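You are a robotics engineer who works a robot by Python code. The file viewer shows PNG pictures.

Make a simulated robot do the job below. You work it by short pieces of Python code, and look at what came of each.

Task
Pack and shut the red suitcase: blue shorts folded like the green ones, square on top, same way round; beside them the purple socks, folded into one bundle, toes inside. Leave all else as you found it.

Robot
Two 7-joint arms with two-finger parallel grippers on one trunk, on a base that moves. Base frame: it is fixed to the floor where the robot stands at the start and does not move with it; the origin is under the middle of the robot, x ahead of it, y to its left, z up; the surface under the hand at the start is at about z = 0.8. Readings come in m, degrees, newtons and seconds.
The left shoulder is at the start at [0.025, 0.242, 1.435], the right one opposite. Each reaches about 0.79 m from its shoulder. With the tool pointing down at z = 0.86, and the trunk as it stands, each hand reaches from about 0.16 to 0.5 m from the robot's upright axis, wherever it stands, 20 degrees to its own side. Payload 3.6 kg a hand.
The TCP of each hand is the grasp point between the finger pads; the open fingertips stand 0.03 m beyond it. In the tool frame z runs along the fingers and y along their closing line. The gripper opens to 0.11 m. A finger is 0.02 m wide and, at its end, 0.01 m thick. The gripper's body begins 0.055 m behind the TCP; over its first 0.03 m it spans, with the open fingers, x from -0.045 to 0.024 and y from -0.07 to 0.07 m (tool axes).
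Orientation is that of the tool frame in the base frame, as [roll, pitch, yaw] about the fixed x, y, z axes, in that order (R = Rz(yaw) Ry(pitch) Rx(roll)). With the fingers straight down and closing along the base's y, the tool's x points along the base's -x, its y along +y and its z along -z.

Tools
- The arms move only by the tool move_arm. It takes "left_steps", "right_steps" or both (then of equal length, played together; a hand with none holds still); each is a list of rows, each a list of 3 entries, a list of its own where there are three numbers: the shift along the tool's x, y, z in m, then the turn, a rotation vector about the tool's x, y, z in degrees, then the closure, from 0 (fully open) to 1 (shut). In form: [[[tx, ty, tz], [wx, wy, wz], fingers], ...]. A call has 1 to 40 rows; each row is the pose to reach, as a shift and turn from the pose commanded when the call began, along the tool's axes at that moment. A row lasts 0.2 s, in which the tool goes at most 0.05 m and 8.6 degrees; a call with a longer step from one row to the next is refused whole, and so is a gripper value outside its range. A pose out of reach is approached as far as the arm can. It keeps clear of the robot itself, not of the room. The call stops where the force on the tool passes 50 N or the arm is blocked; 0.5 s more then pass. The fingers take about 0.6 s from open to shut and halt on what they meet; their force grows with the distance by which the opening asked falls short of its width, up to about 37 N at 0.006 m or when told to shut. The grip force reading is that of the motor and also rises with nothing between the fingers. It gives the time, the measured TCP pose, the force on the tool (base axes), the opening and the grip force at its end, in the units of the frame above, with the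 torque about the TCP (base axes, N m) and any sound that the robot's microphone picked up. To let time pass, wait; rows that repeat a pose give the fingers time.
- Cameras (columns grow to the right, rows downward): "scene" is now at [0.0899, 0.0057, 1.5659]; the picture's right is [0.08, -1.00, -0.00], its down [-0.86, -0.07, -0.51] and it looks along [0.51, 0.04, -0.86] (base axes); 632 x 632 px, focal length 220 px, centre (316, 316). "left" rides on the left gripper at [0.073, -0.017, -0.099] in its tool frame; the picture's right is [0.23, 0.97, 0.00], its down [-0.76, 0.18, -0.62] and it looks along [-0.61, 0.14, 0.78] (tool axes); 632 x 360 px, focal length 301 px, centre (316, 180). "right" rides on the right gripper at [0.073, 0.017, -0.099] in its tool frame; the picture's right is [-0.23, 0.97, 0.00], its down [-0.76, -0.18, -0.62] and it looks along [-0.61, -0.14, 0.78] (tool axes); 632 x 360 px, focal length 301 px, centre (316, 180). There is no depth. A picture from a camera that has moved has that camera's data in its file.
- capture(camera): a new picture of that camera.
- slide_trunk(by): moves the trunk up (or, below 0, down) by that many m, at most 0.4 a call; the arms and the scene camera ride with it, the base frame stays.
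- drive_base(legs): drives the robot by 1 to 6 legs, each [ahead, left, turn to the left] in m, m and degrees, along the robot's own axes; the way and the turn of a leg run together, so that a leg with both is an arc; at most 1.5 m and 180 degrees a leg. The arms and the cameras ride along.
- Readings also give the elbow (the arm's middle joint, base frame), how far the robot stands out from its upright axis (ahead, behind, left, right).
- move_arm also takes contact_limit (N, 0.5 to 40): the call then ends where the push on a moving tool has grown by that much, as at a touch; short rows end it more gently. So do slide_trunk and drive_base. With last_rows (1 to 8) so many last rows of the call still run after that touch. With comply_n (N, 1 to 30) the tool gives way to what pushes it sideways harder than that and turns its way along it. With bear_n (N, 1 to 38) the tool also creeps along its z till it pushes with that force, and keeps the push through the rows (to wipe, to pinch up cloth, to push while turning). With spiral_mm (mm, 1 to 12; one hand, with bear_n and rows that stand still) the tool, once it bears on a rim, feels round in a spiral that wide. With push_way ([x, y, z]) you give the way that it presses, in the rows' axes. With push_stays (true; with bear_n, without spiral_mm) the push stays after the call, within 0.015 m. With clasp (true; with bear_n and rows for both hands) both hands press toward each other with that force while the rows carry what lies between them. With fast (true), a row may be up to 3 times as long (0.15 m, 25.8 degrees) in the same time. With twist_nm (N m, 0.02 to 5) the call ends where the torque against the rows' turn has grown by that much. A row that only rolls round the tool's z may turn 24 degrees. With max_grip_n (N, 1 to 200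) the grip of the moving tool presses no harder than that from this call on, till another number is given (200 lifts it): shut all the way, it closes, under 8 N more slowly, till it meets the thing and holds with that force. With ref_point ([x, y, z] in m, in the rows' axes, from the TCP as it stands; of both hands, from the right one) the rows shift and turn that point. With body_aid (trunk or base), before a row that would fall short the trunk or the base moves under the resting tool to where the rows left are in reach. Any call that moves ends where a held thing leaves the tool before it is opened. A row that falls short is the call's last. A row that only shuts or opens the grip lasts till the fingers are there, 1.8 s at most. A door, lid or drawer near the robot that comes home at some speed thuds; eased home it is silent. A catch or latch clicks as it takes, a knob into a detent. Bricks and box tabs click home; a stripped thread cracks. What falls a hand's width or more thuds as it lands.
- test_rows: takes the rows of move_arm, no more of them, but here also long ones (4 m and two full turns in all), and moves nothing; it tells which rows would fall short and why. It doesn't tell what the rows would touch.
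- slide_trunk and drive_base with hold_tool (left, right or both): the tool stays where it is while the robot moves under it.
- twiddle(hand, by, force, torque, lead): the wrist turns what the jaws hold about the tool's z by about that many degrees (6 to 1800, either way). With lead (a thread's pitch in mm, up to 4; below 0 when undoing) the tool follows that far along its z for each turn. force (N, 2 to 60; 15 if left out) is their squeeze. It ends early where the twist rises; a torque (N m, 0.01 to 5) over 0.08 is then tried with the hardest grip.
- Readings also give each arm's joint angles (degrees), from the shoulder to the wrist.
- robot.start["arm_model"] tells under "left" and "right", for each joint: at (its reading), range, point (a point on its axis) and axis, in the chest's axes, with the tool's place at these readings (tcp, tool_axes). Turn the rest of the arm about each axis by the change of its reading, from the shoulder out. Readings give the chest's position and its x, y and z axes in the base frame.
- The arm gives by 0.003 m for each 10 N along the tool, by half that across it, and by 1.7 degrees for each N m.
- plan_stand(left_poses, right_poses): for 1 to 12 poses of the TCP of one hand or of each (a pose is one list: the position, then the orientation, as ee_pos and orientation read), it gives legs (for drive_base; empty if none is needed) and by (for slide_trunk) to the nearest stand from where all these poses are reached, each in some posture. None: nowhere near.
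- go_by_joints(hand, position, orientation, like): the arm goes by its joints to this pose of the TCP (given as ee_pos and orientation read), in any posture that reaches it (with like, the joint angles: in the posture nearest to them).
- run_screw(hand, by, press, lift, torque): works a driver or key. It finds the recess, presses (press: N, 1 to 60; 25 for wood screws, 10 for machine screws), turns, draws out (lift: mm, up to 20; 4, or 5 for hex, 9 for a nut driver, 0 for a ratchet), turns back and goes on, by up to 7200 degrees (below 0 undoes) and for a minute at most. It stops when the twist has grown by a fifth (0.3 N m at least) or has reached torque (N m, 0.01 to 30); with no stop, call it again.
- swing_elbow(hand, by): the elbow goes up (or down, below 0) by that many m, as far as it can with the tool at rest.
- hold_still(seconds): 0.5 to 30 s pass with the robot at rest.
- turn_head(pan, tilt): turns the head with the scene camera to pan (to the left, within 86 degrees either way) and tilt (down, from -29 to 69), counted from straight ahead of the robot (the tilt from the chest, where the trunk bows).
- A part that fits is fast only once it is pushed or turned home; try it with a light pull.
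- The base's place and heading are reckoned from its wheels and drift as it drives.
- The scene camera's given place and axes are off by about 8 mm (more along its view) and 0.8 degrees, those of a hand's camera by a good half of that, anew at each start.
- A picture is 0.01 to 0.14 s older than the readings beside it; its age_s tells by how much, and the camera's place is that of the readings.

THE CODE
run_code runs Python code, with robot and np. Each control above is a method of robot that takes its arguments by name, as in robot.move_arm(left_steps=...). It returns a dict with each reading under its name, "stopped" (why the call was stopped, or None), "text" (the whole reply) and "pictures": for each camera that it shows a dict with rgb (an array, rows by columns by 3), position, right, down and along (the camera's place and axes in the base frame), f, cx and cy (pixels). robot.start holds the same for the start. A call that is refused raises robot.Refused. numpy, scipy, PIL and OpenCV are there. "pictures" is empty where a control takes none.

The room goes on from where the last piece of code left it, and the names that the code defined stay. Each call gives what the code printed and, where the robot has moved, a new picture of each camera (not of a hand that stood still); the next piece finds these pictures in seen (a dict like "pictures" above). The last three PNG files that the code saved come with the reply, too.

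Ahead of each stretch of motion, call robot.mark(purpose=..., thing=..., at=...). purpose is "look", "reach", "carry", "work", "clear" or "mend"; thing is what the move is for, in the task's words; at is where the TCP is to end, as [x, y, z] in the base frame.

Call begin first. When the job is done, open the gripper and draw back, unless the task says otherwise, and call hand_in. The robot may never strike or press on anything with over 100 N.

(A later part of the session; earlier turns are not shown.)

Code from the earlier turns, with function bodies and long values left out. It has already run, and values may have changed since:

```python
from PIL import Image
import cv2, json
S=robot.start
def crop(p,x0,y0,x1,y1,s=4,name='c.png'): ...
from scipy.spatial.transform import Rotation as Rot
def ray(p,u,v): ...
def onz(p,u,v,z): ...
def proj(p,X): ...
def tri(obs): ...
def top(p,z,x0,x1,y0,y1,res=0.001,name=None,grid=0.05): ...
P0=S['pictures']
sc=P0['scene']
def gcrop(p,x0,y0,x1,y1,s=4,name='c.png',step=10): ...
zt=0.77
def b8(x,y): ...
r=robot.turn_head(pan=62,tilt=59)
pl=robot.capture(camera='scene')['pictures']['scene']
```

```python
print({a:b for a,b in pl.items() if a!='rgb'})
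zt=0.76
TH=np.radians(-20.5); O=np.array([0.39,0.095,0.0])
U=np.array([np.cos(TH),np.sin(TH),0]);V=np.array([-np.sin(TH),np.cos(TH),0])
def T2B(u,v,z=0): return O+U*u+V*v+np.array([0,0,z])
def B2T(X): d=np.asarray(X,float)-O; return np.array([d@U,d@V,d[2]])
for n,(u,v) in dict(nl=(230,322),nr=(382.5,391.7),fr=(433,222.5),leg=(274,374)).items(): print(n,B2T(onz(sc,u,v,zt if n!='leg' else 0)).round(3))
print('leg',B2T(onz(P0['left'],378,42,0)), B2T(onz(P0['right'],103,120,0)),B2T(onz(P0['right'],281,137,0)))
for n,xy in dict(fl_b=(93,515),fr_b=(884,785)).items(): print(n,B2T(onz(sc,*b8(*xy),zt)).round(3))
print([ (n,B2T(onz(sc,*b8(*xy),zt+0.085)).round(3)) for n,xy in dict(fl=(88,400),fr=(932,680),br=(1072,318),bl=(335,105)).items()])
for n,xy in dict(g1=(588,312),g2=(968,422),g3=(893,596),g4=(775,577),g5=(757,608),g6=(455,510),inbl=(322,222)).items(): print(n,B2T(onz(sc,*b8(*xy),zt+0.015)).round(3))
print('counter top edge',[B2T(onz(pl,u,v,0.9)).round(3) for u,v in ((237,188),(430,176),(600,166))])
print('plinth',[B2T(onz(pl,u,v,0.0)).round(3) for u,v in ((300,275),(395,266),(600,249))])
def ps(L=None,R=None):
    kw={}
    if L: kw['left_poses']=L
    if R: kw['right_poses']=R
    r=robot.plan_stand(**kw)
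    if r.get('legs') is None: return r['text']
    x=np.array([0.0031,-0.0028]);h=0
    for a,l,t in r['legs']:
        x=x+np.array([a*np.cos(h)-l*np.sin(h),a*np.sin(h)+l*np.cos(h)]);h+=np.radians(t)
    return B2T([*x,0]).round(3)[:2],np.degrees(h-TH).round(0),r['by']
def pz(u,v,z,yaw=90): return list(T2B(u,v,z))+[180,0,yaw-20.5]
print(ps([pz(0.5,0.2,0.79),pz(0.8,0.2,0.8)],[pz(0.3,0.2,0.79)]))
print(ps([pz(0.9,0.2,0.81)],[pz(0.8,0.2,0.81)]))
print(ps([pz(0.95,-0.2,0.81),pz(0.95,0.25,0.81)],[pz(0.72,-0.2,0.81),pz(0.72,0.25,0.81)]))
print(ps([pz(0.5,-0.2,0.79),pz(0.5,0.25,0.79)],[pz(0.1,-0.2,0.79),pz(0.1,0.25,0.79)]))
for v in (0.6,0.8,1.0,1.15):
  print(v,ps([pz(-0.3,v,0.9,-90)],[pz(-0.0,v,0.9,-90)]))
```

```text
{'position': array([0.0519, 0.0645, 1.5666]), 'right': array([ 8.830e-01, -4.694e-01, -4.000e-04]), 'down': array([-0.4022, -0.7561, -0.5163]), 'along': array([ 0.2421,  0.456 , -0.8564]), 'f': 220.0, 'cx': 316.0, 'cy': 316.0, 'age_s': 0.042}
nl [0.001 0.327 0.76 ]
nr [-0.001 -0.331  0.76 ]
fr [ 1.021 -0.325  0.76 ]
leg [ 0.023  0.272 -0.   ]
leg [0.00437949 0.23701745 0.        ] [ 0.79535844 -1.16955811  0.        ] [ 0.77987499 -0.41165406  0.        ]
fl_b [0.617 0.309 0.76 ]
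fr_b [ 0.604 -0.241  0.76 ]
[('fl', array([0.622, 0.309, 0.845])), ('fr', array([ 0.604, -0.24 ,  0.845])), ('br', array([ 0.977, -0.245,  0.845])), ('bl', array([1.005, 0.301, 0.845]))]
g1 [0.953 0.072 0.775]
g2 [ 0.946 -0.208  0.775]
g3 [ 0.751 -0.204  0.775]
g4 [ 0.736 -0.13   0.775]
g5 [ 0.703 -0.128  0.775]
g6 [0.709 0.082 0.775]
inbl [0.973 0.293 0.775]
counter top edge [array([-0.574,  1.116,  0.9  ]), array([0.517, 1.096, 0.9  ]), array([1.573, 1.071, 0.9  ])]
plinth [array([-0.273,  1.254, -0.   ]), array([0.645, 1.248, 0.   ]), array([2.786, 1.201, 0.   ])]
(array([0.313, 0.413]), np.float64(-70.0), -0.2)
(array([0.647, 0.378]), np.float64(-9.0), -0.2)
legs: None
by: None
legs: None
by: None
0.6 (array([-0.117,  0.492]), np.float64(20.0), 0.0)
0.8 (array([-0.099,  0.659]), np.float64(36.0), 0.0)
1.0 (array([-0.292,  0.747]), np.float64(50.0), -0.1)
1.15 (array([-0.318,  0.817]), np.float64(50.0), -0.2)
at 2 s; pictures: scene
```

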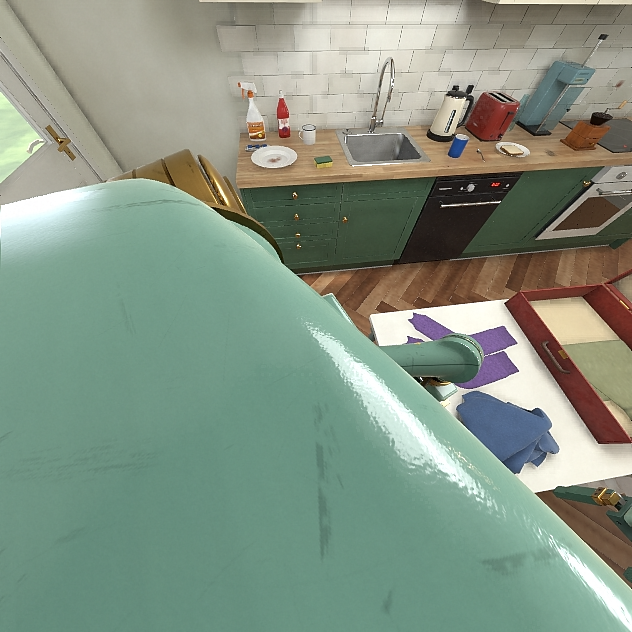

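```python
def leg(a,b):
    # a,b: (u,v,heading deg) -> constant-twist leg
    h=np.radians(a[2]);d=np.array([b[0]-a[0],b[1]-a[1]])
    d=np.array([[np.cos(h),np.sin(h)],[-np.sin(h),np.cos(h)]])@d
    t=np.radians(b[2]-a[2])
    if abs(t)>1e-6:
        Vm=np.array([[np.sin(t),-(1-np.cos(t))],[1-np.cos(t),np.sin(t)]])/t
        d=np.linalg.solve(Vm,d)
    return [float(d[0]),float(d[1]),float(np.degrees(t))]
p0=B2T([0.0031,-0.0028,0])
way=[(p0[0],p0[1],20.5),(-0.37,0.30,0),(-0.262,0.575,-45),(0.0,0.69,-90),(0.33,0.61,-90)]
legs=[leg(way[i],way[i+1]) for i in range(4)];print(np.round(legs,3))
robot.mark(purpose="reach",thing="purple socks",at=list(T2B(0.39,0.27,0.99)))
r=robot.drive_base(legs=legs)
print(r['text'])
r=robot.turn_head(pan=8,tilt=60)
x=r['robot x, y, heading'];print(B2T([x[0],x[1],0]),x[2]+20.5)
```

```text
[[ 5.30e-02  5.29e-01 -2.05e+01]
 [-6.00e-03  3.03e-01 -4.50e+01]
 [-6.00e-03  2.94e-01 -4.50e+01]
 [ 8.00e-02  3.30e-01  0.00e+00]]
clock: 12.2
left_ee_pos: [0.8508, 0.2105, 0.9915]
left_orientation: [179.7, -0.4, 68.9]
left_force: [0.2, -0.1, -0.1]
left_wrist_torque: [-0.01, 0.02, 0.0]
left_grip_width: 0.11
left_finger_force: 0.0
left_joint angles: [11.6, -0.1, -34.7, 96.9, 56.3, -134.7, 86.1]
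left_elbow: [1.086, 0.3691, 1.1319]
right_ee_pos: [0.5044, 0.2566, 1.0715]
right_orientation: [179.9, -0.3, 69.0]
right_force: [0.1, -0.3, -0.1]
right_wrist_torque: [0.03, 0.01, 0.0]
right_grip_width: 0.11
right_finger_force: 0.1
right_joint angles: [70.9, 52.1, -94.9, 99.2, -130.5, 85.4, -154.8]
right_elbow: [0.396, 0.508, 1.3592]
trunk travel left (down, up): [-0.548, 0.215]
robot x, y, heading: [0.9123, 0.5484, -111.0]
stands out: [0.48, 0.3, 0.31, 0.54]
chest position: [0.9143, 0.5429, 1.4345]
chest axes: [[-0.3608, -0.9325, -0.016], [0.9326, -0.3608, -0.0009], [-0.0049, -0.0152, 0.9999]]
head pan, tilt: [62.0, 58.9]
[0.33008881 0.60768276 0.        ] -90.6
at 14 s; pictures: scene, right, left
```

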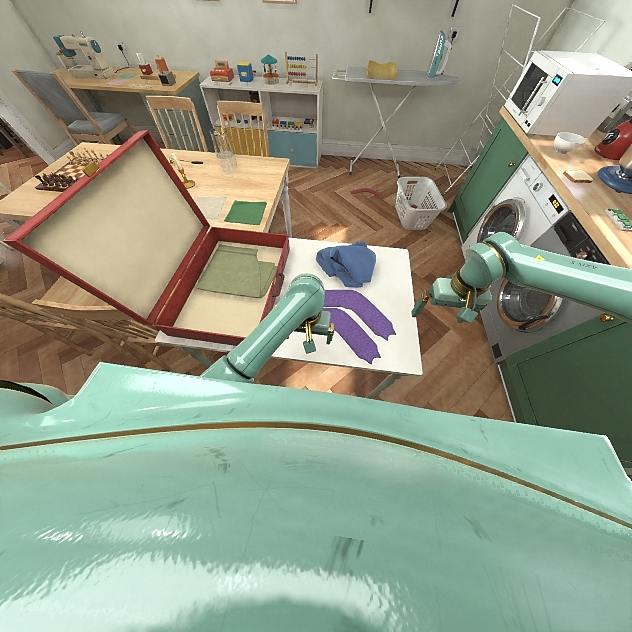

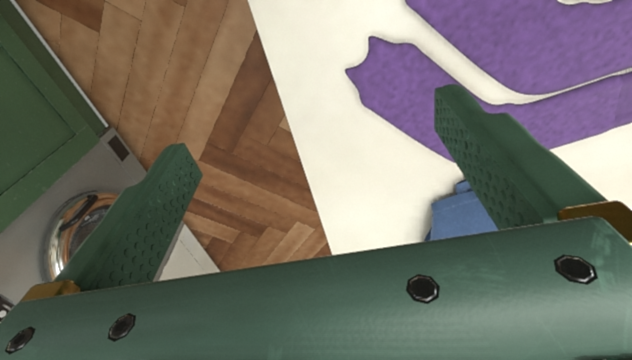

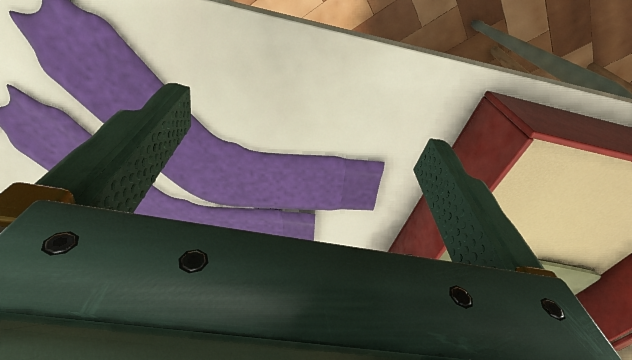

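```python
def topT(p,z,u0,u1,v0,v1,res=0.001,name=None,grid=0.05,pts=None):
    # up = -v (away from robot), left = +u
    vs=np.arange(v0,v1,res);us=np.arange(u1,u0,-res)
    Vv,Uu=np.meshgrid(vs,us,indexing='ij')
    P=O+Uu[...,None]*U+Vv[...,None]*V+np.array([0,0,z])
    uv=proj(p,P).astype(np.float32)
    behind=((P-np.array(p['position']))@np.array(p['along']))<=0.01
    uv[behind]=-10
    im=np.ascontiguousarray(cv2.remap(p['rgb'],uv[...,0],uv[...,1],cv2.INTER_CUBIC))
    if grid:
        ov=im.copy();tx=[]
        for v in np.arange(np.ceil(v0/grid)*grid,v1,grid):
            r_=int(round((v-v0)/res));cv2.line(ov,(0,r_),(im.shape[1],r_),(255,0,0),1);tx.append(('%.2f'%v,(2,r_-2)))
        for u in np.arange(np.ceil(u0/grid)*grid,u1,grid):
            c=int(round((u1-u)/res));cv2.line(ov,(c,0),(c,im.shape[0]),(255,0,0),1);tx.append(('%.2f'%u,(c+2,12)))
        im=cv2.addWeighted(im,0.75,ov,0.25,0)
        for t,xy in tx: cv2.putText(im,t,xy,0,0.4,(0,0,0),2);cv2.putText(im,t,xy,0,0.4,(255,255,0),1)
    if pts is not None:
        for q in pts: cv2.circle(im,(int(round((u1-q[0])/res)),int(round((q[1]-v0)/res))),3,(255,255,0),-1)
    if name: Image.fromarray(im).save(name)
    return im
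P1=dict(seen)
def avgcap(cam,n=6):
    ps_=[robot.capture(camera=cam)['pictures'][cam] for i in range(n)]
    p=dict(ps_[-1]);p['rgb']=np.mean([q['rgb'].astype(float) for q in ps_],0).round().astype(np.uint8);return p
s1=avgcap('scene')
topT(s1,0.76,-0.1,1.1,-0.45,0.45,0.001,'a.png')
gcrop(s1,180,225,300,315,10,'b.png')
topT(P1['left'],0.76,-0.1,1.1,-0.45,0.45,0.001,'c.png')
```

```text
at 14 s; pictures: a.png, b.png, c.png
```

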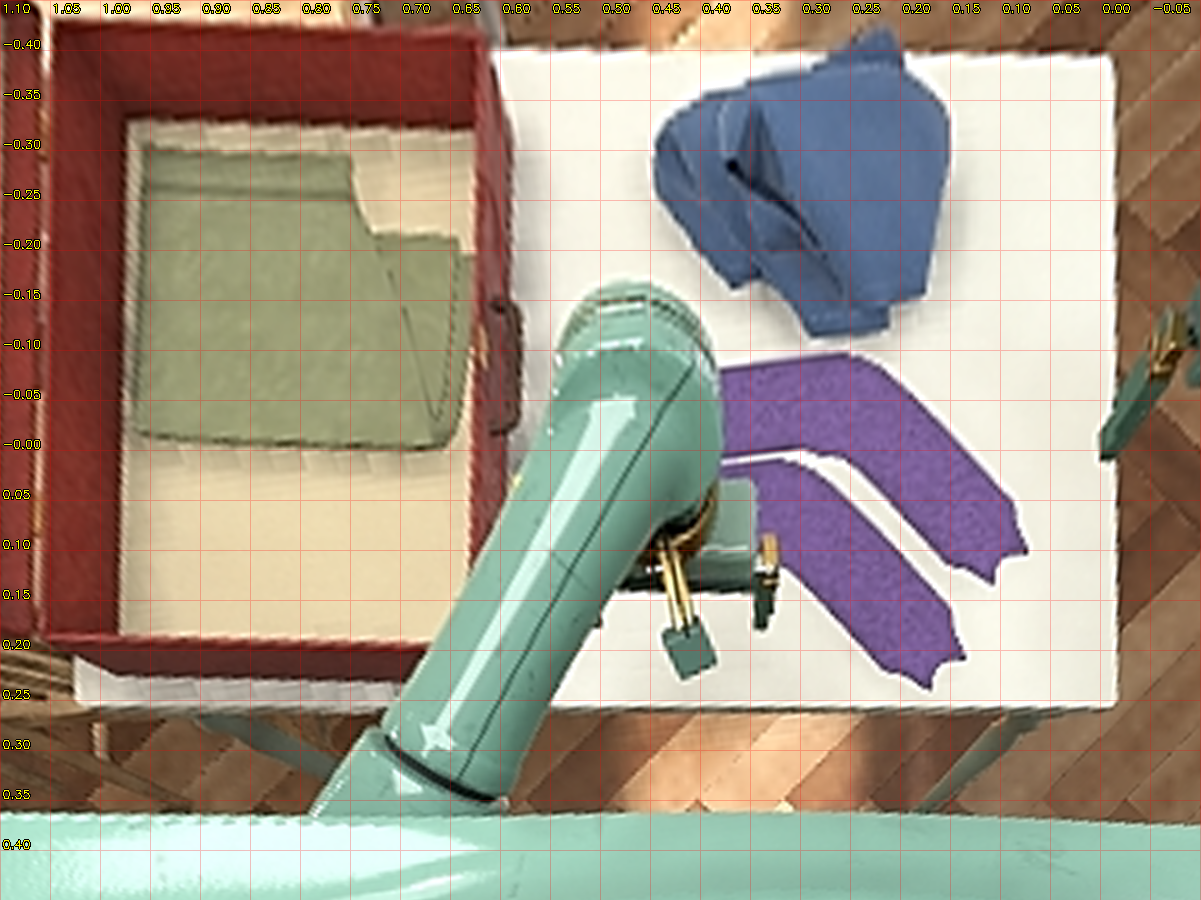

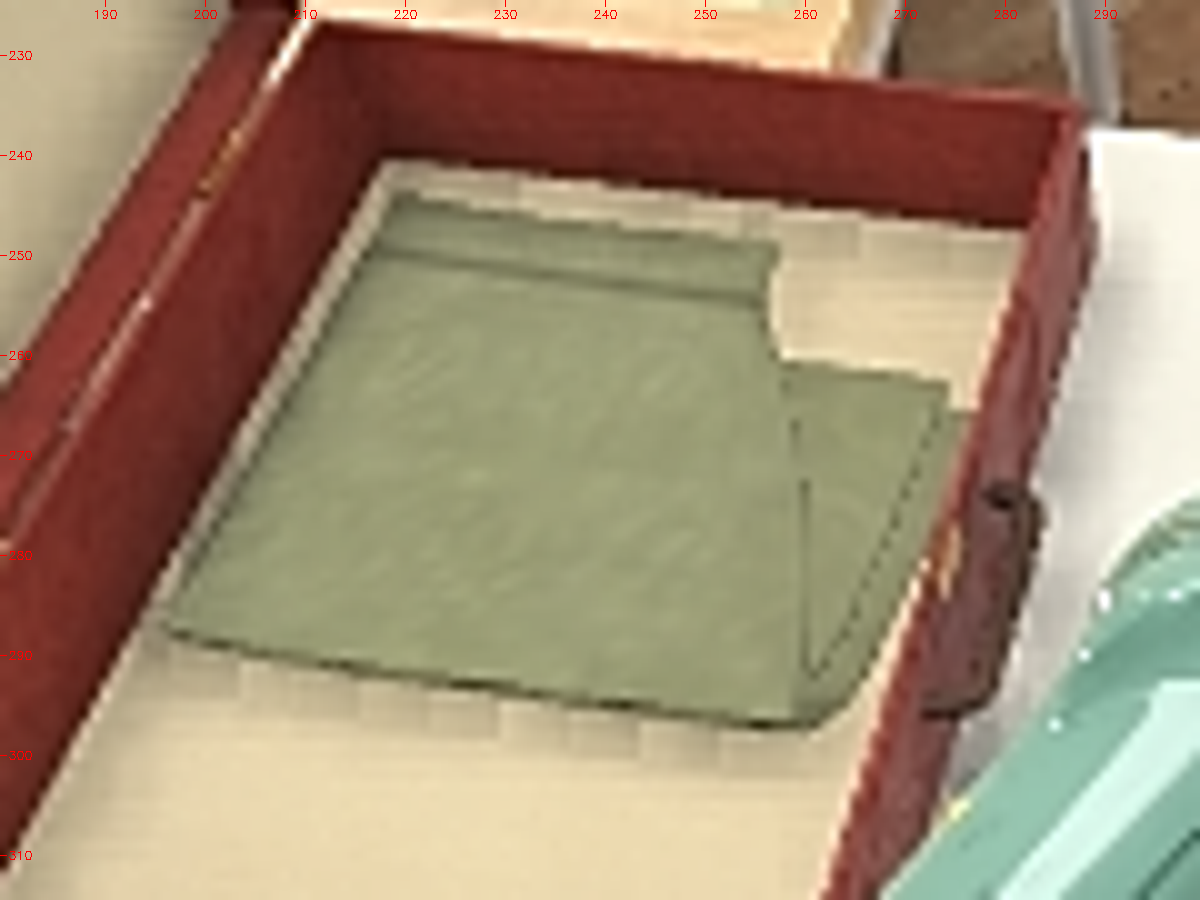

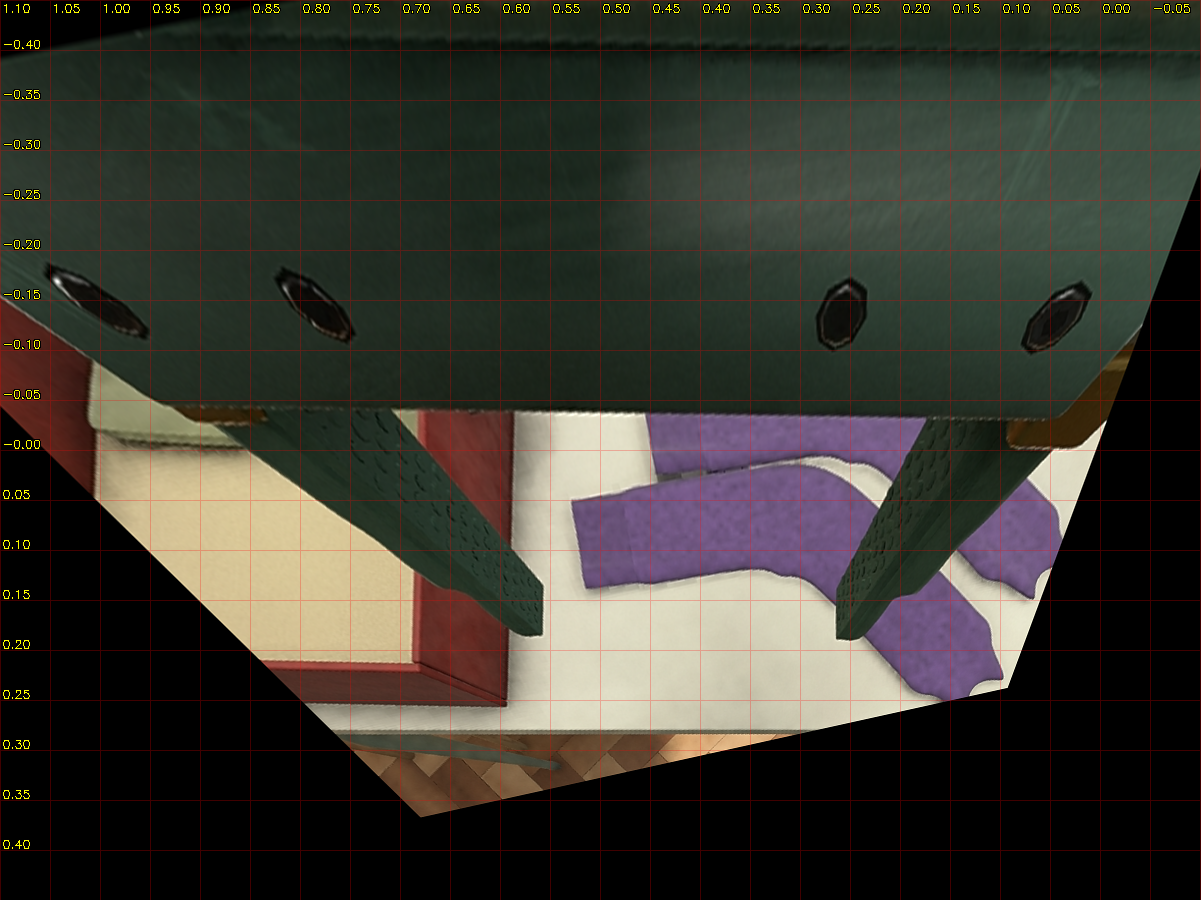

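```python
gcrop(P1['left'],0,0,420,260,3,'a.png',20)
gcrop(P1['right'],330,0,632,200,4,'b.png',20)
gcrop(s1,300,280,420,380,10,'c.png',10)
```

```text
at 14 s; pictures: a.png, b.png, c.png
```

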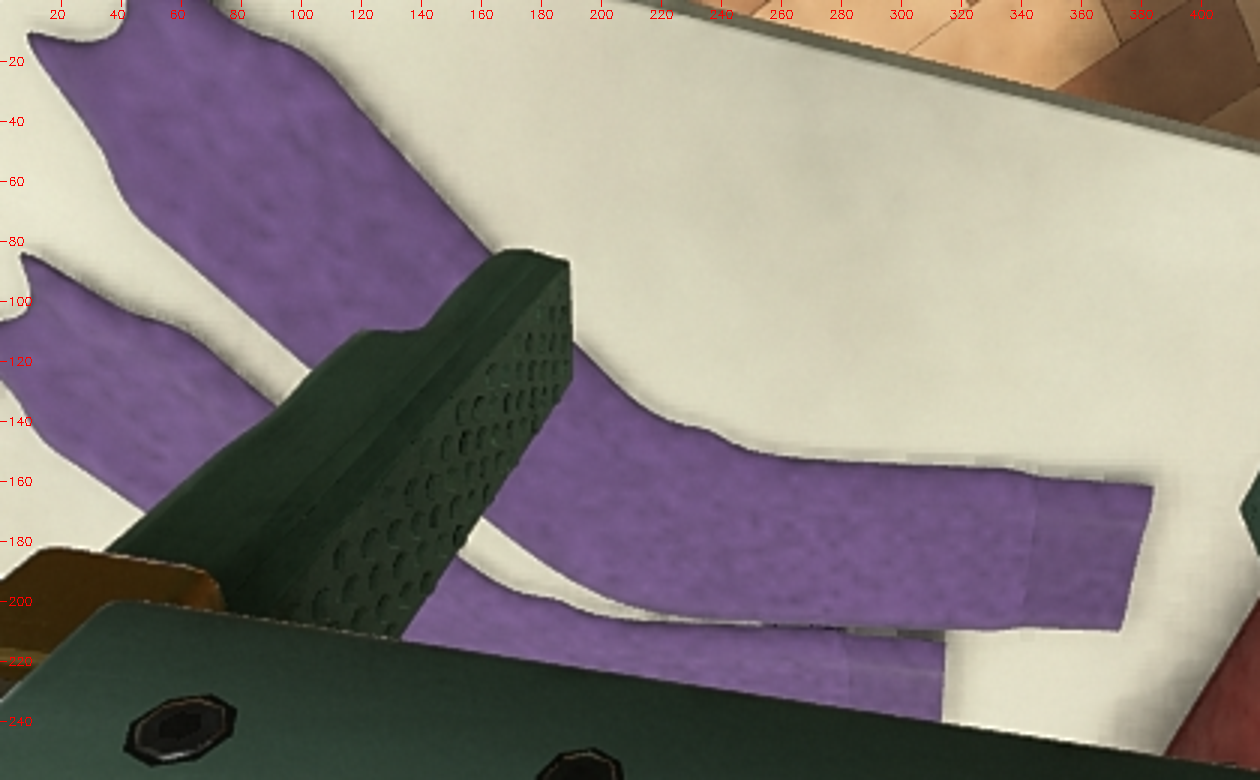

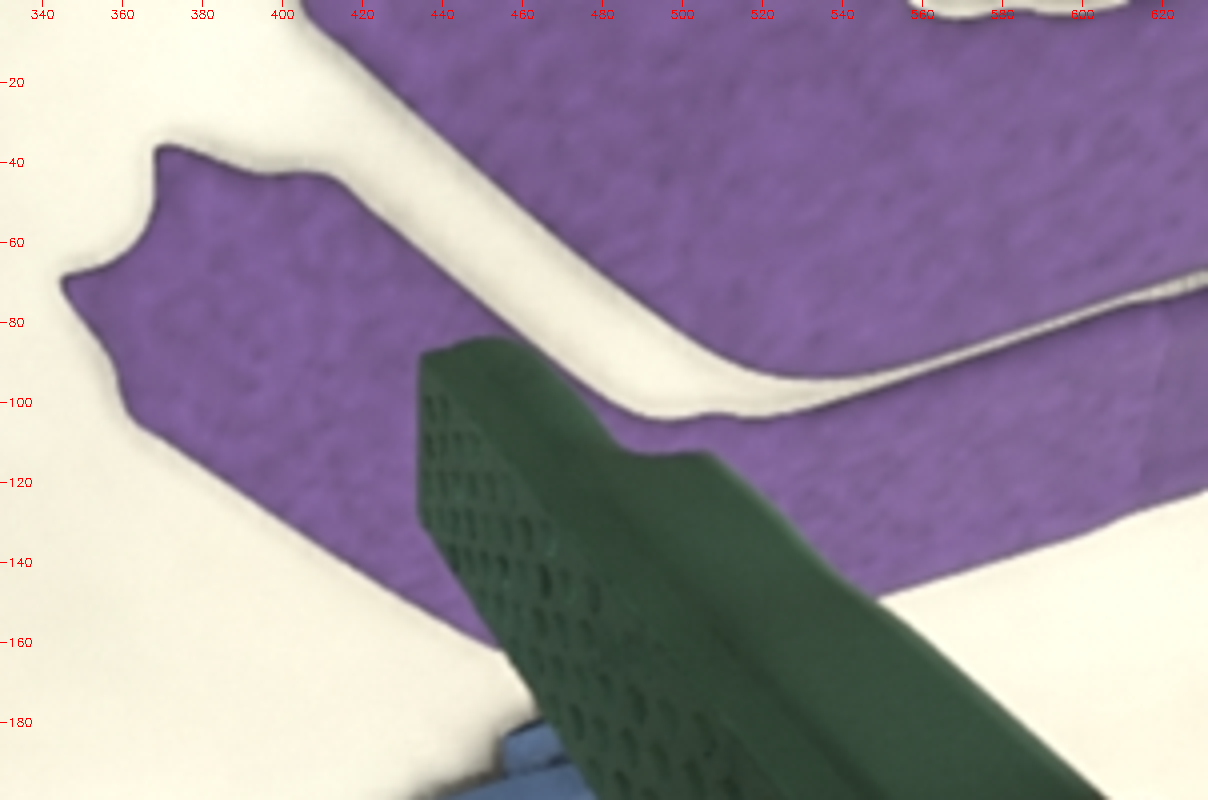

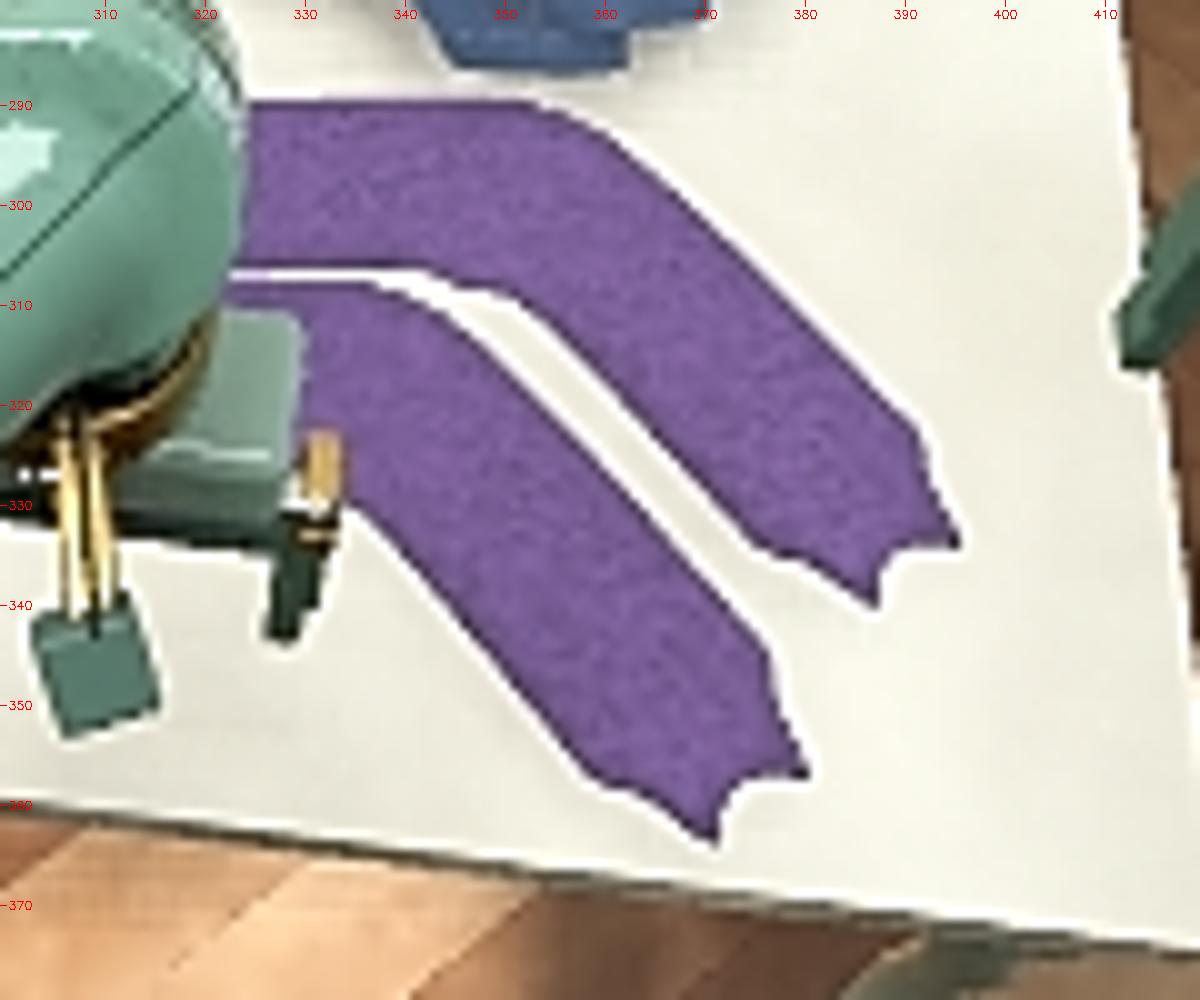

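```python
L1,R1=P1['left'],P1['right']
for nm,obs in dict(Bt1=[(L1,6.5,84),(R1,369,36),(s1,387.2,340.3)],Bt1h=[(L1,6.5,84),(R1,369,36)],Bt2=[(R1,344.5,69),(s1,395.7,334.3)],At2=[(L1,9,10.5),(s1,380.5,357.2)],
   Bin=[(L1,62,110),(R1,413,44)],Bout=[(L1,14,147),(R1,362,105)],cuffline=[(L1,282,212),(R1,620,76)]).items():
    X,e=tri(obs);print(nm,B2T(X).round(3),e)
for z in (0.76,0.77,0.78):
    print(z,[B2T(onz(p,u,v,z)).round(3) for p,u,v in [(L1,6.5,84),(R1,369,36),(s1,387.2,340.3)]])
```

```text
Bt1 [0.111 0.167 0.805] [array([6.4, 8.1]), array([5.4, 1.9]), array([2.4, 3. ])]
Bt1h [0.105 0.171 0.802] [array([0.8, 1.7]), array([-0.6, -1.3])]
Bt2 [0.077 0.125 0.784] [array([4.4, 6. ]), array([0.9, 2.2])]
At2 [0.154 0.245 0.831] [array([-0.1, 11.4]), array([-0.4,  2.4])]
Bin [0.152 0.153 0.805] [array([1.1, 3. ]), array([-1.1, -2.5])]
Bout [0.085 0.092 0.802] [array([0.9, 2.5]), array([-1. , -1.9])]
cuffline [0.393 0.057 0.805] [array([0.4, 2.3]), array([-1.7, -2. ])]
0.76 [array([0.067, 0.149, 0.76 ]), array([0.11 , 0.159, 0.76 ]), array([0.107, 0.134, 0.76 ])]
0.77 [array([0.076, 0.154, 0.77 ]), array([0.109, 0.162, 0.77 ]), array([0.11 , 0.139, 0.77 ])]
0.78 [array([0.085, 0.16 , 0.78 ]), array([0.108, 0.164, 0.78 ]), array([0.112, 0.144, 0.78 ])]
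at 14 s; pictures: none, as the robot has not moved
```

```python
from scipy.optimize import least_squares
def Rof(o): return Rot.from_euler('xyz',o,degrees=True).as_matrix()
def corr(p,c):
    R=np.stack([p['right'],p['down'],p['along']],1)
    u_,s_,vt=np.linalg.svd(R);R=u_@vt
    R2=R@Rot.from_rotvec(c[:3]).as_matrix()
    q=dict(p);q['position']=np.array(p['position'])+R@c[3:6];q['right'],q['down'],q['along']=R2[:,0],R2[:,1],R2[:,2];return q
st1=r
def tip(rd,h,s): return np.array(rd[h+'_ee_pos'])+Rof(rd[h+'_orientation'])@np.array([0,s*0.06,0.03])
print(proj(s1,tip(st1,'left',-1)),proj(s1,tip(st1,'right',1)),proj(sc,tip(S,'left',-1)),proj(sc,tip(S,'right',1)))
# correspondences: lists of (cam kind, pic, u, v); flag on table
pts=[([('l',L1,6.5,84),('r',R1,369,36),('s',s1,387.2,340.3)],1),
([('r',R1,344.5,69),('s',s1,395.7,334.3)],1),
([('l',L1,9,10.5),('s',s1,380.5,357.2)],1),
([('l',L1,62,110),('r',R1,413,44),('s',s1,375,334.2)],1),
([('l',L1,14,147),('r',R1,362,105),('s',s1,391.3,322.3)],1),
([('l',L1,282,212),('r',R1,620,76)],1),
([('l',L1,45,71),('s',s1,376.3,344)],1),
([('l',L1,105,20),('s',s1,358.5,357)],1),
([('s',sc,230,322),('l',P0['left'],515,198.5)],2),
([('s',sc,259.3,298),('l',P0['left'],412.5,248.5)],1),
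([('s',sc,343.8,266.7),('r',P0['right'],473.5,228.5)],1),
([('s',sc,393.3,307),('r',P0['right'],337,155.5)],0),
]
known=[('s',s1,327.7,343,tip(st1,'left',-1)),('s',s1,413,315.5,tip(st1,'right',1)),('s',sc,321,345,tip(S,'left',-1)),('s',sc,403.5,313.5,tip(S,'right',1))]
def calib(pts,known,zfix=None):
    X0=[tri([(p,u,v) for k,p,u,v in o])[0] if f==0 else onz(o[0][1],o[0][2],o[0][3],0.8) for o,f in pts]
    def res(x):
        C={'s':x[0:6],'l':x[6:12],'r':x[12:18]};z=x[18];out=[]
        for i,(o,f) in enumerate(pts):
            X=x[19+3*i:22+3*i]
            for k,p,u,v in o: out+=list((proj(corr(p,C[k]),X)-[u,v])/(0.5 if k=='s' else 1.5))
            if f: out.append((X[2]-z-(0.003 if f==1 else 0))/0.002)
        for k,p,u,v,X in known: out+=list((proj(corr(p,C[k]),X)-[u,v])/1.2)
        out+=list(C['s'][:3]/np.radians(0.8))+list(C['s'][3:]/np.array([.008,.008,.012]))
        for k in 'lr': out+=list(C[k][:3]/np.radians(0.45))+list(C[k][3:]/0.005)
        if zfix: out.append((z-zfix)/0.002)
        return np.array(out)
    s=least_squares(res,np.r_[np.zeros(18),0.8,np.ravel(X0)])
    x=s.x;C={'scene':x[0:6],'left':x[6:12],'right':x[12:18]}
    for k in C: print(k,np.degrees(C[k][:3]).round(2),C[k][3:].round(4))
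    print('z',x[18],'cost',s.cost,np.abs(s.fun).max());return C,x[18]
CAL,zt=calib(pts,known)
def cc(name,p=None): return corr(seen[name] if p is None else p,CAL[name])
a=topT(cc('scene',s1),zt,-0.05,1.05,-0.4,0.4,0.001,'a.png')
b=topT(cc('left',L1),zt,-0.05,1.05,-0.4,0.4,0.001,'b.png')
c=topT(cc('right',R1),zt,-0.05,1.05,-0.4,0.4,0.001,'c.png')
```

```text
[330.86090911 346.123988  ] [415.79569507 317.72608042] [324.59857623 348.08215228] [406.46551334 315.33721663]
scene [-0.6   0.77 -0.16] [0.0001 0.0021 0.0008]
left [-0.22  0.14 -0.12] [ 0.0004  0.0073 -0.0004]
right [-0.01  0.14 -0.07] [0.0033 0.0013 0.0037]
z 0.80517185587815 cost 4.928491082209841 1.457994288494709
at 14 s; pictures: a.png, b.png, c.png
```

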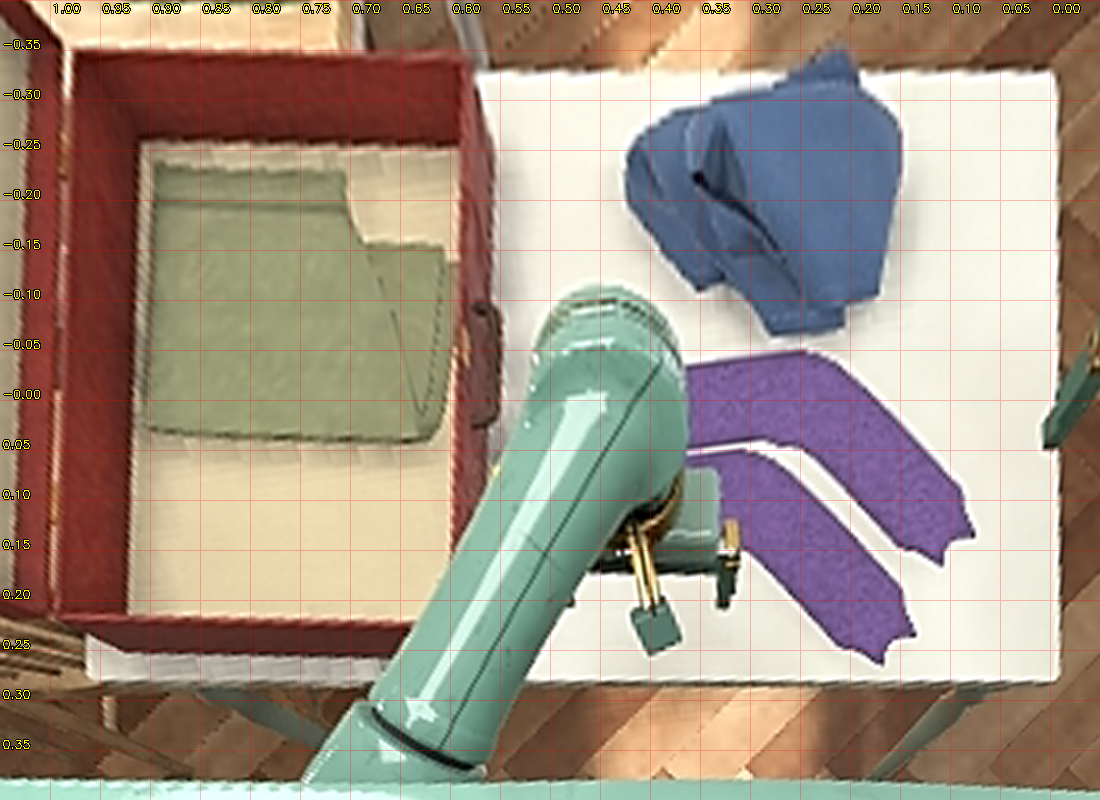

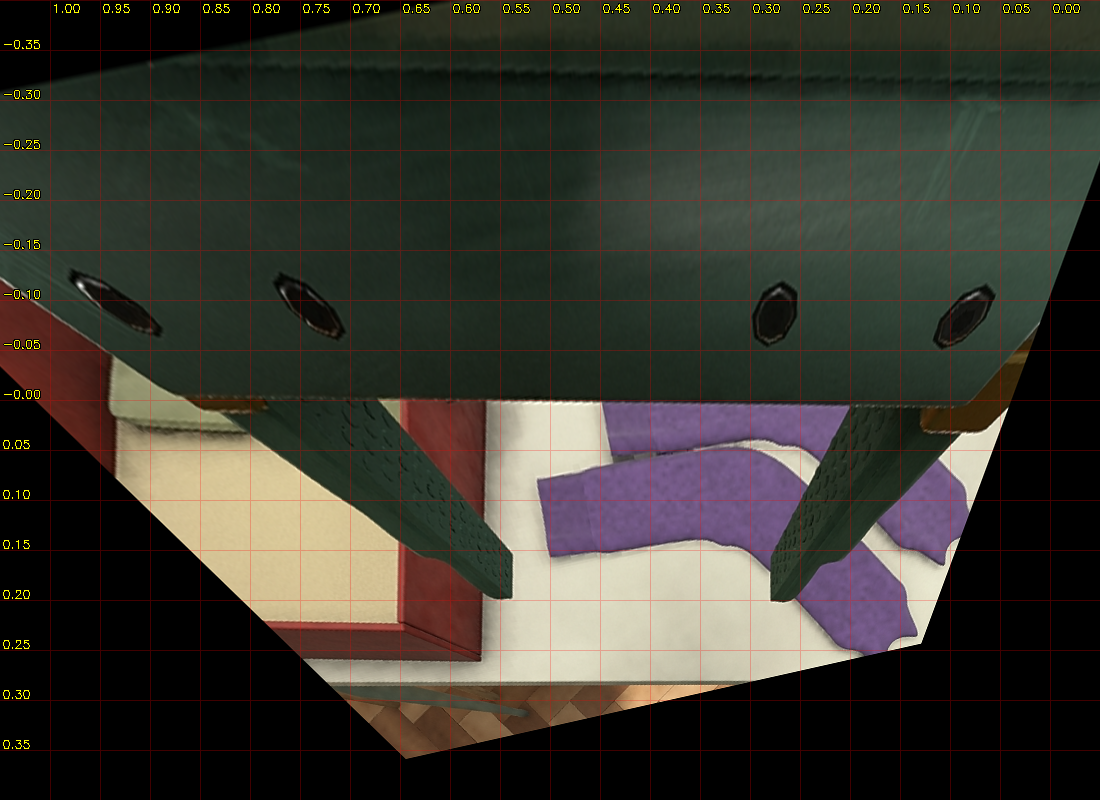

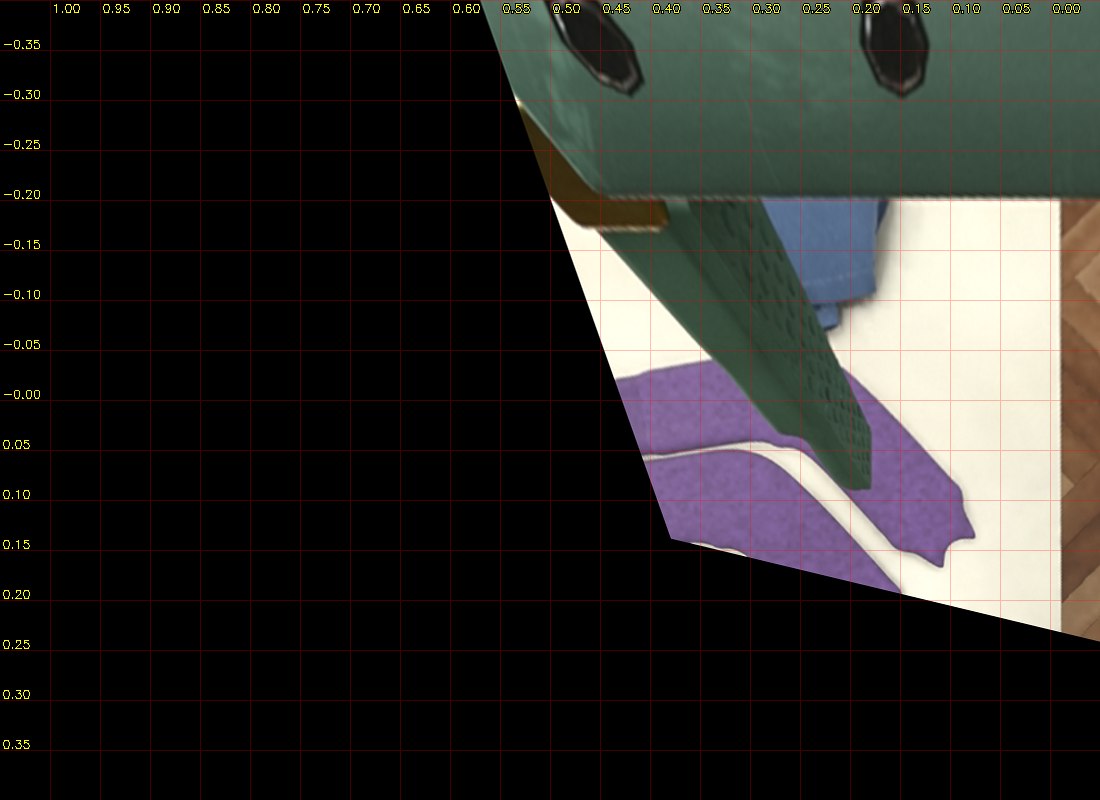

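```python
ZT=0.803
AM=S['arm_model']
def fk(h,q,full=False):
    m=AM[h];R=np.eye(3);t=np.zeros(3);ps_=[]
    for i in range(7):
        a=np.array(m['axis'][i]);a=a/np.linalg.norm(a);p=np.array(m['point'][i])
        ps_.append(R@p+t)
        Ri=Rot.from_rotvec(a*np.radians(q[i]-m['at'][i])).as_matrix()
        t=R@(p-Ri@p)+t;R=R@Ri
    tcp=R@np.array(m['tcp'])+t;Rt=R@np.array(m['tool_axes']).T
    return (tcp,Rt,ps_) if full else (tcp,Rt)
def chest(rd): return np.array(rd['chest position']),np.array(rd['chest axes']).T
cp,cR=chest(st1)
for h in('left','right'):
    p,R=fk(h,st1[h+'_joint angles']);print(cp+cR@p,st1[h+'_ee_pos'],Rot.from_matrix(cR@R).as_euler('xyz',degrees=True))
R0=np.stack([V,U,[0,0,-1]],1)
def ori(psi=0,fwd=0,left=0):
    # psi: turn to the left about the vertical; fwd/left: the fingers lean away from robot (-v) / to +u
    w=np.radians(-fwd)*U+np.radians(left)*(-V)
    return Rot.from_rotvec(w).as_matrix()@Rot.from_euler('z',psi,degrees=True).as_matrix()@R0
print(B2T(O+ori(0,30,0)[:,2]),B2T(O+ori(0,0,30)[:,2]))
def ik(h,P,R,cp,cR,q0=None,tries=6,seed=0):
    rg=np.array(AM[h]['range']);Pl=cR.T@(P-cp);Rl=cR.T@R;rs=np.random.RandomState(seed);best=None
    for k in range(tries):
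        qq=np.array(q0 if (q0 is not None and k==0) else rg[:,0]+rs.rand(7)*(rg[:,1]-rg[:,0]),float)
        qq=np.clip(qq,rg[:,0]+3.1,rg[:,1]-3.1);qi=qq.copy()
        def f(q):
            p,Rr=fk(h,q);return np.r_[(p-Pl)*1000,np.degrees(Rot.from_matrix(Rr@Rl.T).as_rotvec())*3,(q-qi)*0.005]
        s=least_squares(f,qq,bounds=(rg[:,0]+3,rg[:,1]-3),max_nfev=60)
        e=np.linalg.norm(s.fun[:6])
        if best is None or e<best[0]: best=(e,s.x)
        if e<1: break
    return best
for dz in (-0.1,-0.2,-0.3,-0.4):
  for fwd in (0,20,45):
    out=[]
    for v in (0.4,0.3,0.2,0.1,0.05,0.0,-0.05,-0.1,-0.15):
        e,q=ik('left',T2B(0.45,v,0.835),ori(0,fwd),cp+[0,0,dz],cR,st1['left_joint angles'],tries=2);out.append(int(e))
    print(dz,fwd,out)
```

```text
[0.84964033 0.2117794  0.9924671 ] [0.8498, 0.2117, 0.9918] [179.70361173  -0.25569502  68.86832345]
[0.50334119 0.25828007 1.07162796] [0.5032, 0.2578, 1.0713] [179.81729139  -0.26569801  68.9781931 ]
[-3.09089806e-17 -5.00000000e-01 -8.66025404e-01] [ 5.00000000e-01 -3.57274248e-17 -8.66025404e-01]
-0.1 0 [0, 0, 0, 0, 18, 49, 83, 118, 154]
-0.1 20 [0, 0, 0, 0, 0, 14, 50, 87, 126]
-0.1 45 [0, 0, 0, 0, 0, 0, 25, 64, 105]
-0.2 0 [0, 0, 0, 0, 0, 19, 52, 86, 122]
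-0.2 20 [0, 0, 0, 0, 0, 0, 13, 50, 88]
-0.2 45 [0, 0, 0, 0, 0, 0, 0, 16, 58]
-0.3 0 [7, 0, 0, 0, 0, 1, 34, 68, 103]
-0.3 20 [36, 0, 0, 0, 0, 0, 0, 27, 64]
-0.3 45 [33, 2, 0, 0, 0, 0, 0, 0, 25]
-0.4 0 [24, 0, 0, 0, 0, 0, 27, 61, 95]
-0.4 20 [57, 4, 0, 0, 0, 0, 0, 18, 54]
-0.4 45 [75, 40, 0, 0, 0, 0, 0, 0, 8]
at 14 s; pictures: none, as the robot has not moved
```

```python
def show(r,j=False):
    for h in('left','right'):
        R=Rof(r[h+'_orientation']);z=B2T(O+R[:,2]);y=B2T(O+R[:,1])
        print(h,B2T(r[h+'_ee_pos']).round(4),'z',z.round(2),'y',y.round(2),'F',r[h+'_force'],'w',r[h+'_grip_width'],'gf',r[h+'_finger_force'],'elbow',B2T(r[h+'_elbow']).round(2),r[h+'_joint angles'] if j else '')
    x=r['robot x, y, heading'];print('clock',r['clock'],'stopped',r['stopped'],'base',B2T([x[0],x[1],0]).round(3)[:2],round(x[2]+20.5,1),'chest',B2T(r['chest position']).round(3),'out',r['stands out'])
    ex=[l for l in r['text'].split('\n') if not any(l.startswith(k) for k in('left_','right_','clock','trunk travel','robot x','stands out','chest ','head pan'))]
    if ex: print(ex)
robot.mark(purpose="reach",thing="purple socks",at=list(T2B(0.42,0.02,0.9)))
cur=robot.slide_trunk(by=-0.22,hold_tool='both');show(cur,True);print(cur['chest axes'])
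```

```text
left [0.3896 0.2706 0.9924] z [ 0.01  0.01 -1.  ] y [ 1.   -0.01  0.01] F [0.0, 0.1, 0.1] w 0.11 gf 0.1 elbow [0.54 0.5  1.11] [10.7, -3.0, -31.8, 101.0, 59.8, -144.3, 89.9]
right [0.0494 0.1921 1.072 ] z [ 0.  0. -1.] y [ 1.   -0.01  0.  ] F [-0.3, -0.3, -0.1] w 0.11 gf 0.3 elbow [-0.15  0.39  1.35] [73.8, 53.6, -94.3, 102.2, -130.2, 88.7, -155.3]
clock 14.9 stopped None base [0.33  0.608] -90.6 chest [0.333 0.602 1.411] out [0.48, 0.3, 0.3, 0.54]
['left hand out of reach, approached as far as the arm can: row 1']
[[-0.3609, -0.9324, -0.0209], [0.9326, -0.3609, 0.0001], [-0.0076, -0.0195, 0.9998]]
at 15 s; pictures: scene
```

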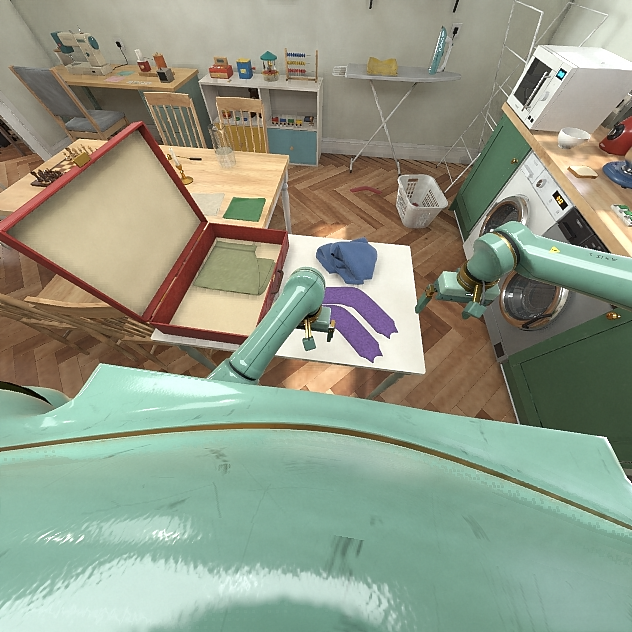

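```python
def ik_sw(h,P,R,cp,cR,q0,ez=None):
    # IK with elbow height preference (base z)
    rg=np.array(AM[h]['range']);Pl=cR.T@(P-cp);Rl=cR.T@R
    def f(q):
        p,Rr,ps_=fk(h,q,True);return np.r_[(p-Pl)*1000,np.degrees(Rot.from_matrix(Rr@Rl.T).as_rotvec())*3,(ps_[3][2]-ez)*20]
    s=least_squares(f,np.clip(q0,rg[:,0]+3.1,rg[:,1]-3.1),bounds=(rg[:,0]+3,rg[:,1]-3),max_nfev=100)
    return round(np.linalg.norm(s.fun[:6]),1),s.x.round(0),round(fk(h,s.x,True)[2][3][2],2)
cpN=T2B(0.333,0.502,1.215)
for h,P,psis in (('left',T2B(0.42,0.02,0.835),(8,)),('left',T2B(0.48,0.12,0.835),(-45,8,45)),('left',T2B(0.3,0.1,0.87),(8,)),('right',T2B(0.115,0.125,0.835),(-47,0,43)),('right',T2B(0.175,0.225,0.835),(-47,0,43))):
  for psi in psis:
    print(h,B2T(P).round(2),psi)
    for q0 in ([73,53,-94,102,-130,88,-100],[73,53,-94,102,90,-88,80],[73,53,-94,102,-130,88,140],[73,53,-94,102,90,-88,-140]):
        print('    ',ik_sw(h,P,ori(psi),cpN,cR,np.array(q0,float),-0.06))
```

```text
left [0.42 0.02 0.84] 8
     (np.float64(0.0), array([  81.,   15., -111.,   72., -114.,   76., -134.]), np.float64(-0.06))
     (np.float64(0.0), array([  81.,   15., -111.,   72.,  109.,  -76.,   89.]), np.float64(-0.06))
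     (np.float64(60.5), array([  61.,    2.,  -58.,   38., -161.,  116.,  169.]), np.float64(-0.14))
     (np.float64(169.9), array([  59.,   11.,  -82.,   94.,  115., -161., -169.]), np.float64(-0.16))
left [0.48 0.12 0.84] -45
     (np.float64(0.0), array([  83.,   33., -116.,  104., -126.,   74., -169.]), np.float64(-0.05))
     (np.float64(0.0), array([  79.,   34., -111.,  104.,   95.,  -78.,   52.]), np.float64(-0.06))
     (np.float64(0.1), array([  55.,   36.,  -79.,  104., -153.,  104.,  169.]), np.float64(-0.15))
     (np.float64(0.0), array([  79.,   34., -111.,  104.,   95.,  -78.,   52.]), np.float64(-0.06))
left [0.48 0.12 0.84] 8
     (np.float64(0.0), array([  79.,   34., -111.,  104., -129.,   78., -118.]), np.float64(-0.06))
     (np.float64(0.0), array([  79.,   34., -111.,  104.,   95.,  -78.,  105.]), np.float64(-0.06))
     (np.float64(79.6), array([  37.,   28.,  -45.,   88., -161.,  125.,  169.]), np.float64(-0.21))
     (np.float64(129.7), array([  56.,   23.,  -86.,  113.,  118., -161., -169.]), np.float64(-0.17))
left [0.48 0.12 0.84] 45
     (np.float64(0.0), array([  79.,   34., -111.,  104., -129.,   78.,  -81.]), np.float64(-0.06))
     (np.float64(0.0), array([  79.,   34., -111.,  104.,   95.,  -78.,  142.]), np.float64(-0.06))
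     (np.float64(150.1), array([  44.,   21.,  -43.,   62., -161.,  137.,  169.]), np.float64(-0.2))
     (np.float64(64.2), array([ 100.,   18., -144.,  117.,   63.,  -57., -169.]), np.float64(0.03))
left [0.3  0.1  0.87] 8
     (np.float64(0.0), array([  80.,    4., -105.,   81., -124.,   86., -117.]), np.float64(-0.06))
     (np.float64(0.0), array([  80.,    4., -105.,   81.,  107.,  -86.,  114.]), np.float64(-0.06))
     (np.float64(92.1), array([  67.,  -20.,  -66.,   20., -161.,  126.,  169.]), np.float64(-0.1))
     (np.float64(118.7), array([  58.,   -1.,  -80.,   94.,  119., -161., -169.]), np.float64(-0.16))
right [0.12 0.12 0.84] -47
     (np.float64(0.0), array([  78.,   45., -109.,  106., -130.,   78.,  -89.]), np.float64(-0.06))
     (np.float64(0.0), array([  78.,   45., -109.,  106.,   94.,  -78.,  135.]), np.float64(-0.06))
     (np.float64(134.5), array([  27.,   31.,  -22.,   81., -161.,  131.,  169.]), np.float64(-0.23))
     (np.float64(75.5), array([  98.,   28., -144.,  121.,   60.,  -64., -169.]), np.float64(0.02))
right [0.12 0.12 0.84] 0
     (np.float64(0.0), array([  78.,   45., -109.,  106., -130.,   78., -136.]), np.float64(-0.06))
     (np.float64(0.0), array([  78.,   45., -109.,  106.,   94.,  -78.,   88.]), np.float64(-0.06))
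     (np.float64(47.0), array([  33.,   38.,  -44.,   97., -161.,  120.,  169.]), np.float64(-0.2))
     (np.float64(152.0), array([  92.,   18., -144.,  128.,   60.,  -97., -169.]), np.float64(-0.01))
right [0.12 0.12 0.84] 43
     (np.float64(0.1), array([  93.,   38., -130.,  106., -117.,   61., -169.]), np.float64(-0.0))
     (np.float64(0.0), array([  78.,   45., -109.,  106.,   94.,  -78.,   45.]), np.float64(-0.06))
     (np.float64(0.1), array([  59.,   46.,  -85.,  106., -145.,   95.,  169.]), np.float64(-0.12))
     (np.float64(0.0), array([  78.,   45., -109.,  106.,   94.,  -78.,   45.]), np.float64(-0.06))
right [0.18 0.22 0.84] -47
     (np.float64(0.0), array([  80.,   38., -119.,  124., -142.,   79.,  -62.]), np.float64(-0.06))
     (np.float64(0.0), array([  80.,   38., -119.,  124.,   83.,  -79.,  163.]), np.float64(-0.06))
     (np.float64(154.1), array([ -25.,    3.,   13.,  125., -161.,  100.,  169.]), np.float64(-0.29))
     (np.float64(35.4), array([  26.,   29.,  -57.,  124.,  110., -161., -169.]), np.float64(-0.25))
right [0.18 0.22 0.84] 0
     (np.float64(0.0), array([  80.,   38., -119.,  124., -142.,   79., -109.]), np.float64(-0.06))
     (np.float64(0.0), array([  80.,   38., -119.,  124.,   83.,  -79.,  116.]), np.float64(-0.06))
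     (np.float64(82.6), array([  16.,   37.,  -35.,  114., -161.,  122.,  169.]), np.float64(-0.24))
     (np.float64(103.8), array([  55.,   26.,  -97.,  130.,  115., -161., -169.]), np.float64(-0.17))
right [0.18 0.22 0.84] 43
     (np.float64(0.0), array([  80.,   38., -119.,  124., -142.,   79., -152.]), np.float64(-0.06))
     (np.float64(0.0), array([  80.,   38., -119.,  124.,   83.,  -79.,   73.]), np.float64(-0.06))
     (np.float64(17.7), array([  41.,   43.,  -72.,  121., -161.,  112.,  169.]), np.float64(-0.18))
     (np.float64(0.0), array([  80.,   38., -119.,  124.,   83.,  -79.,   73.]), np.float64(-0.06))
at 15 s; pictures: none, as the robot has not moved
```

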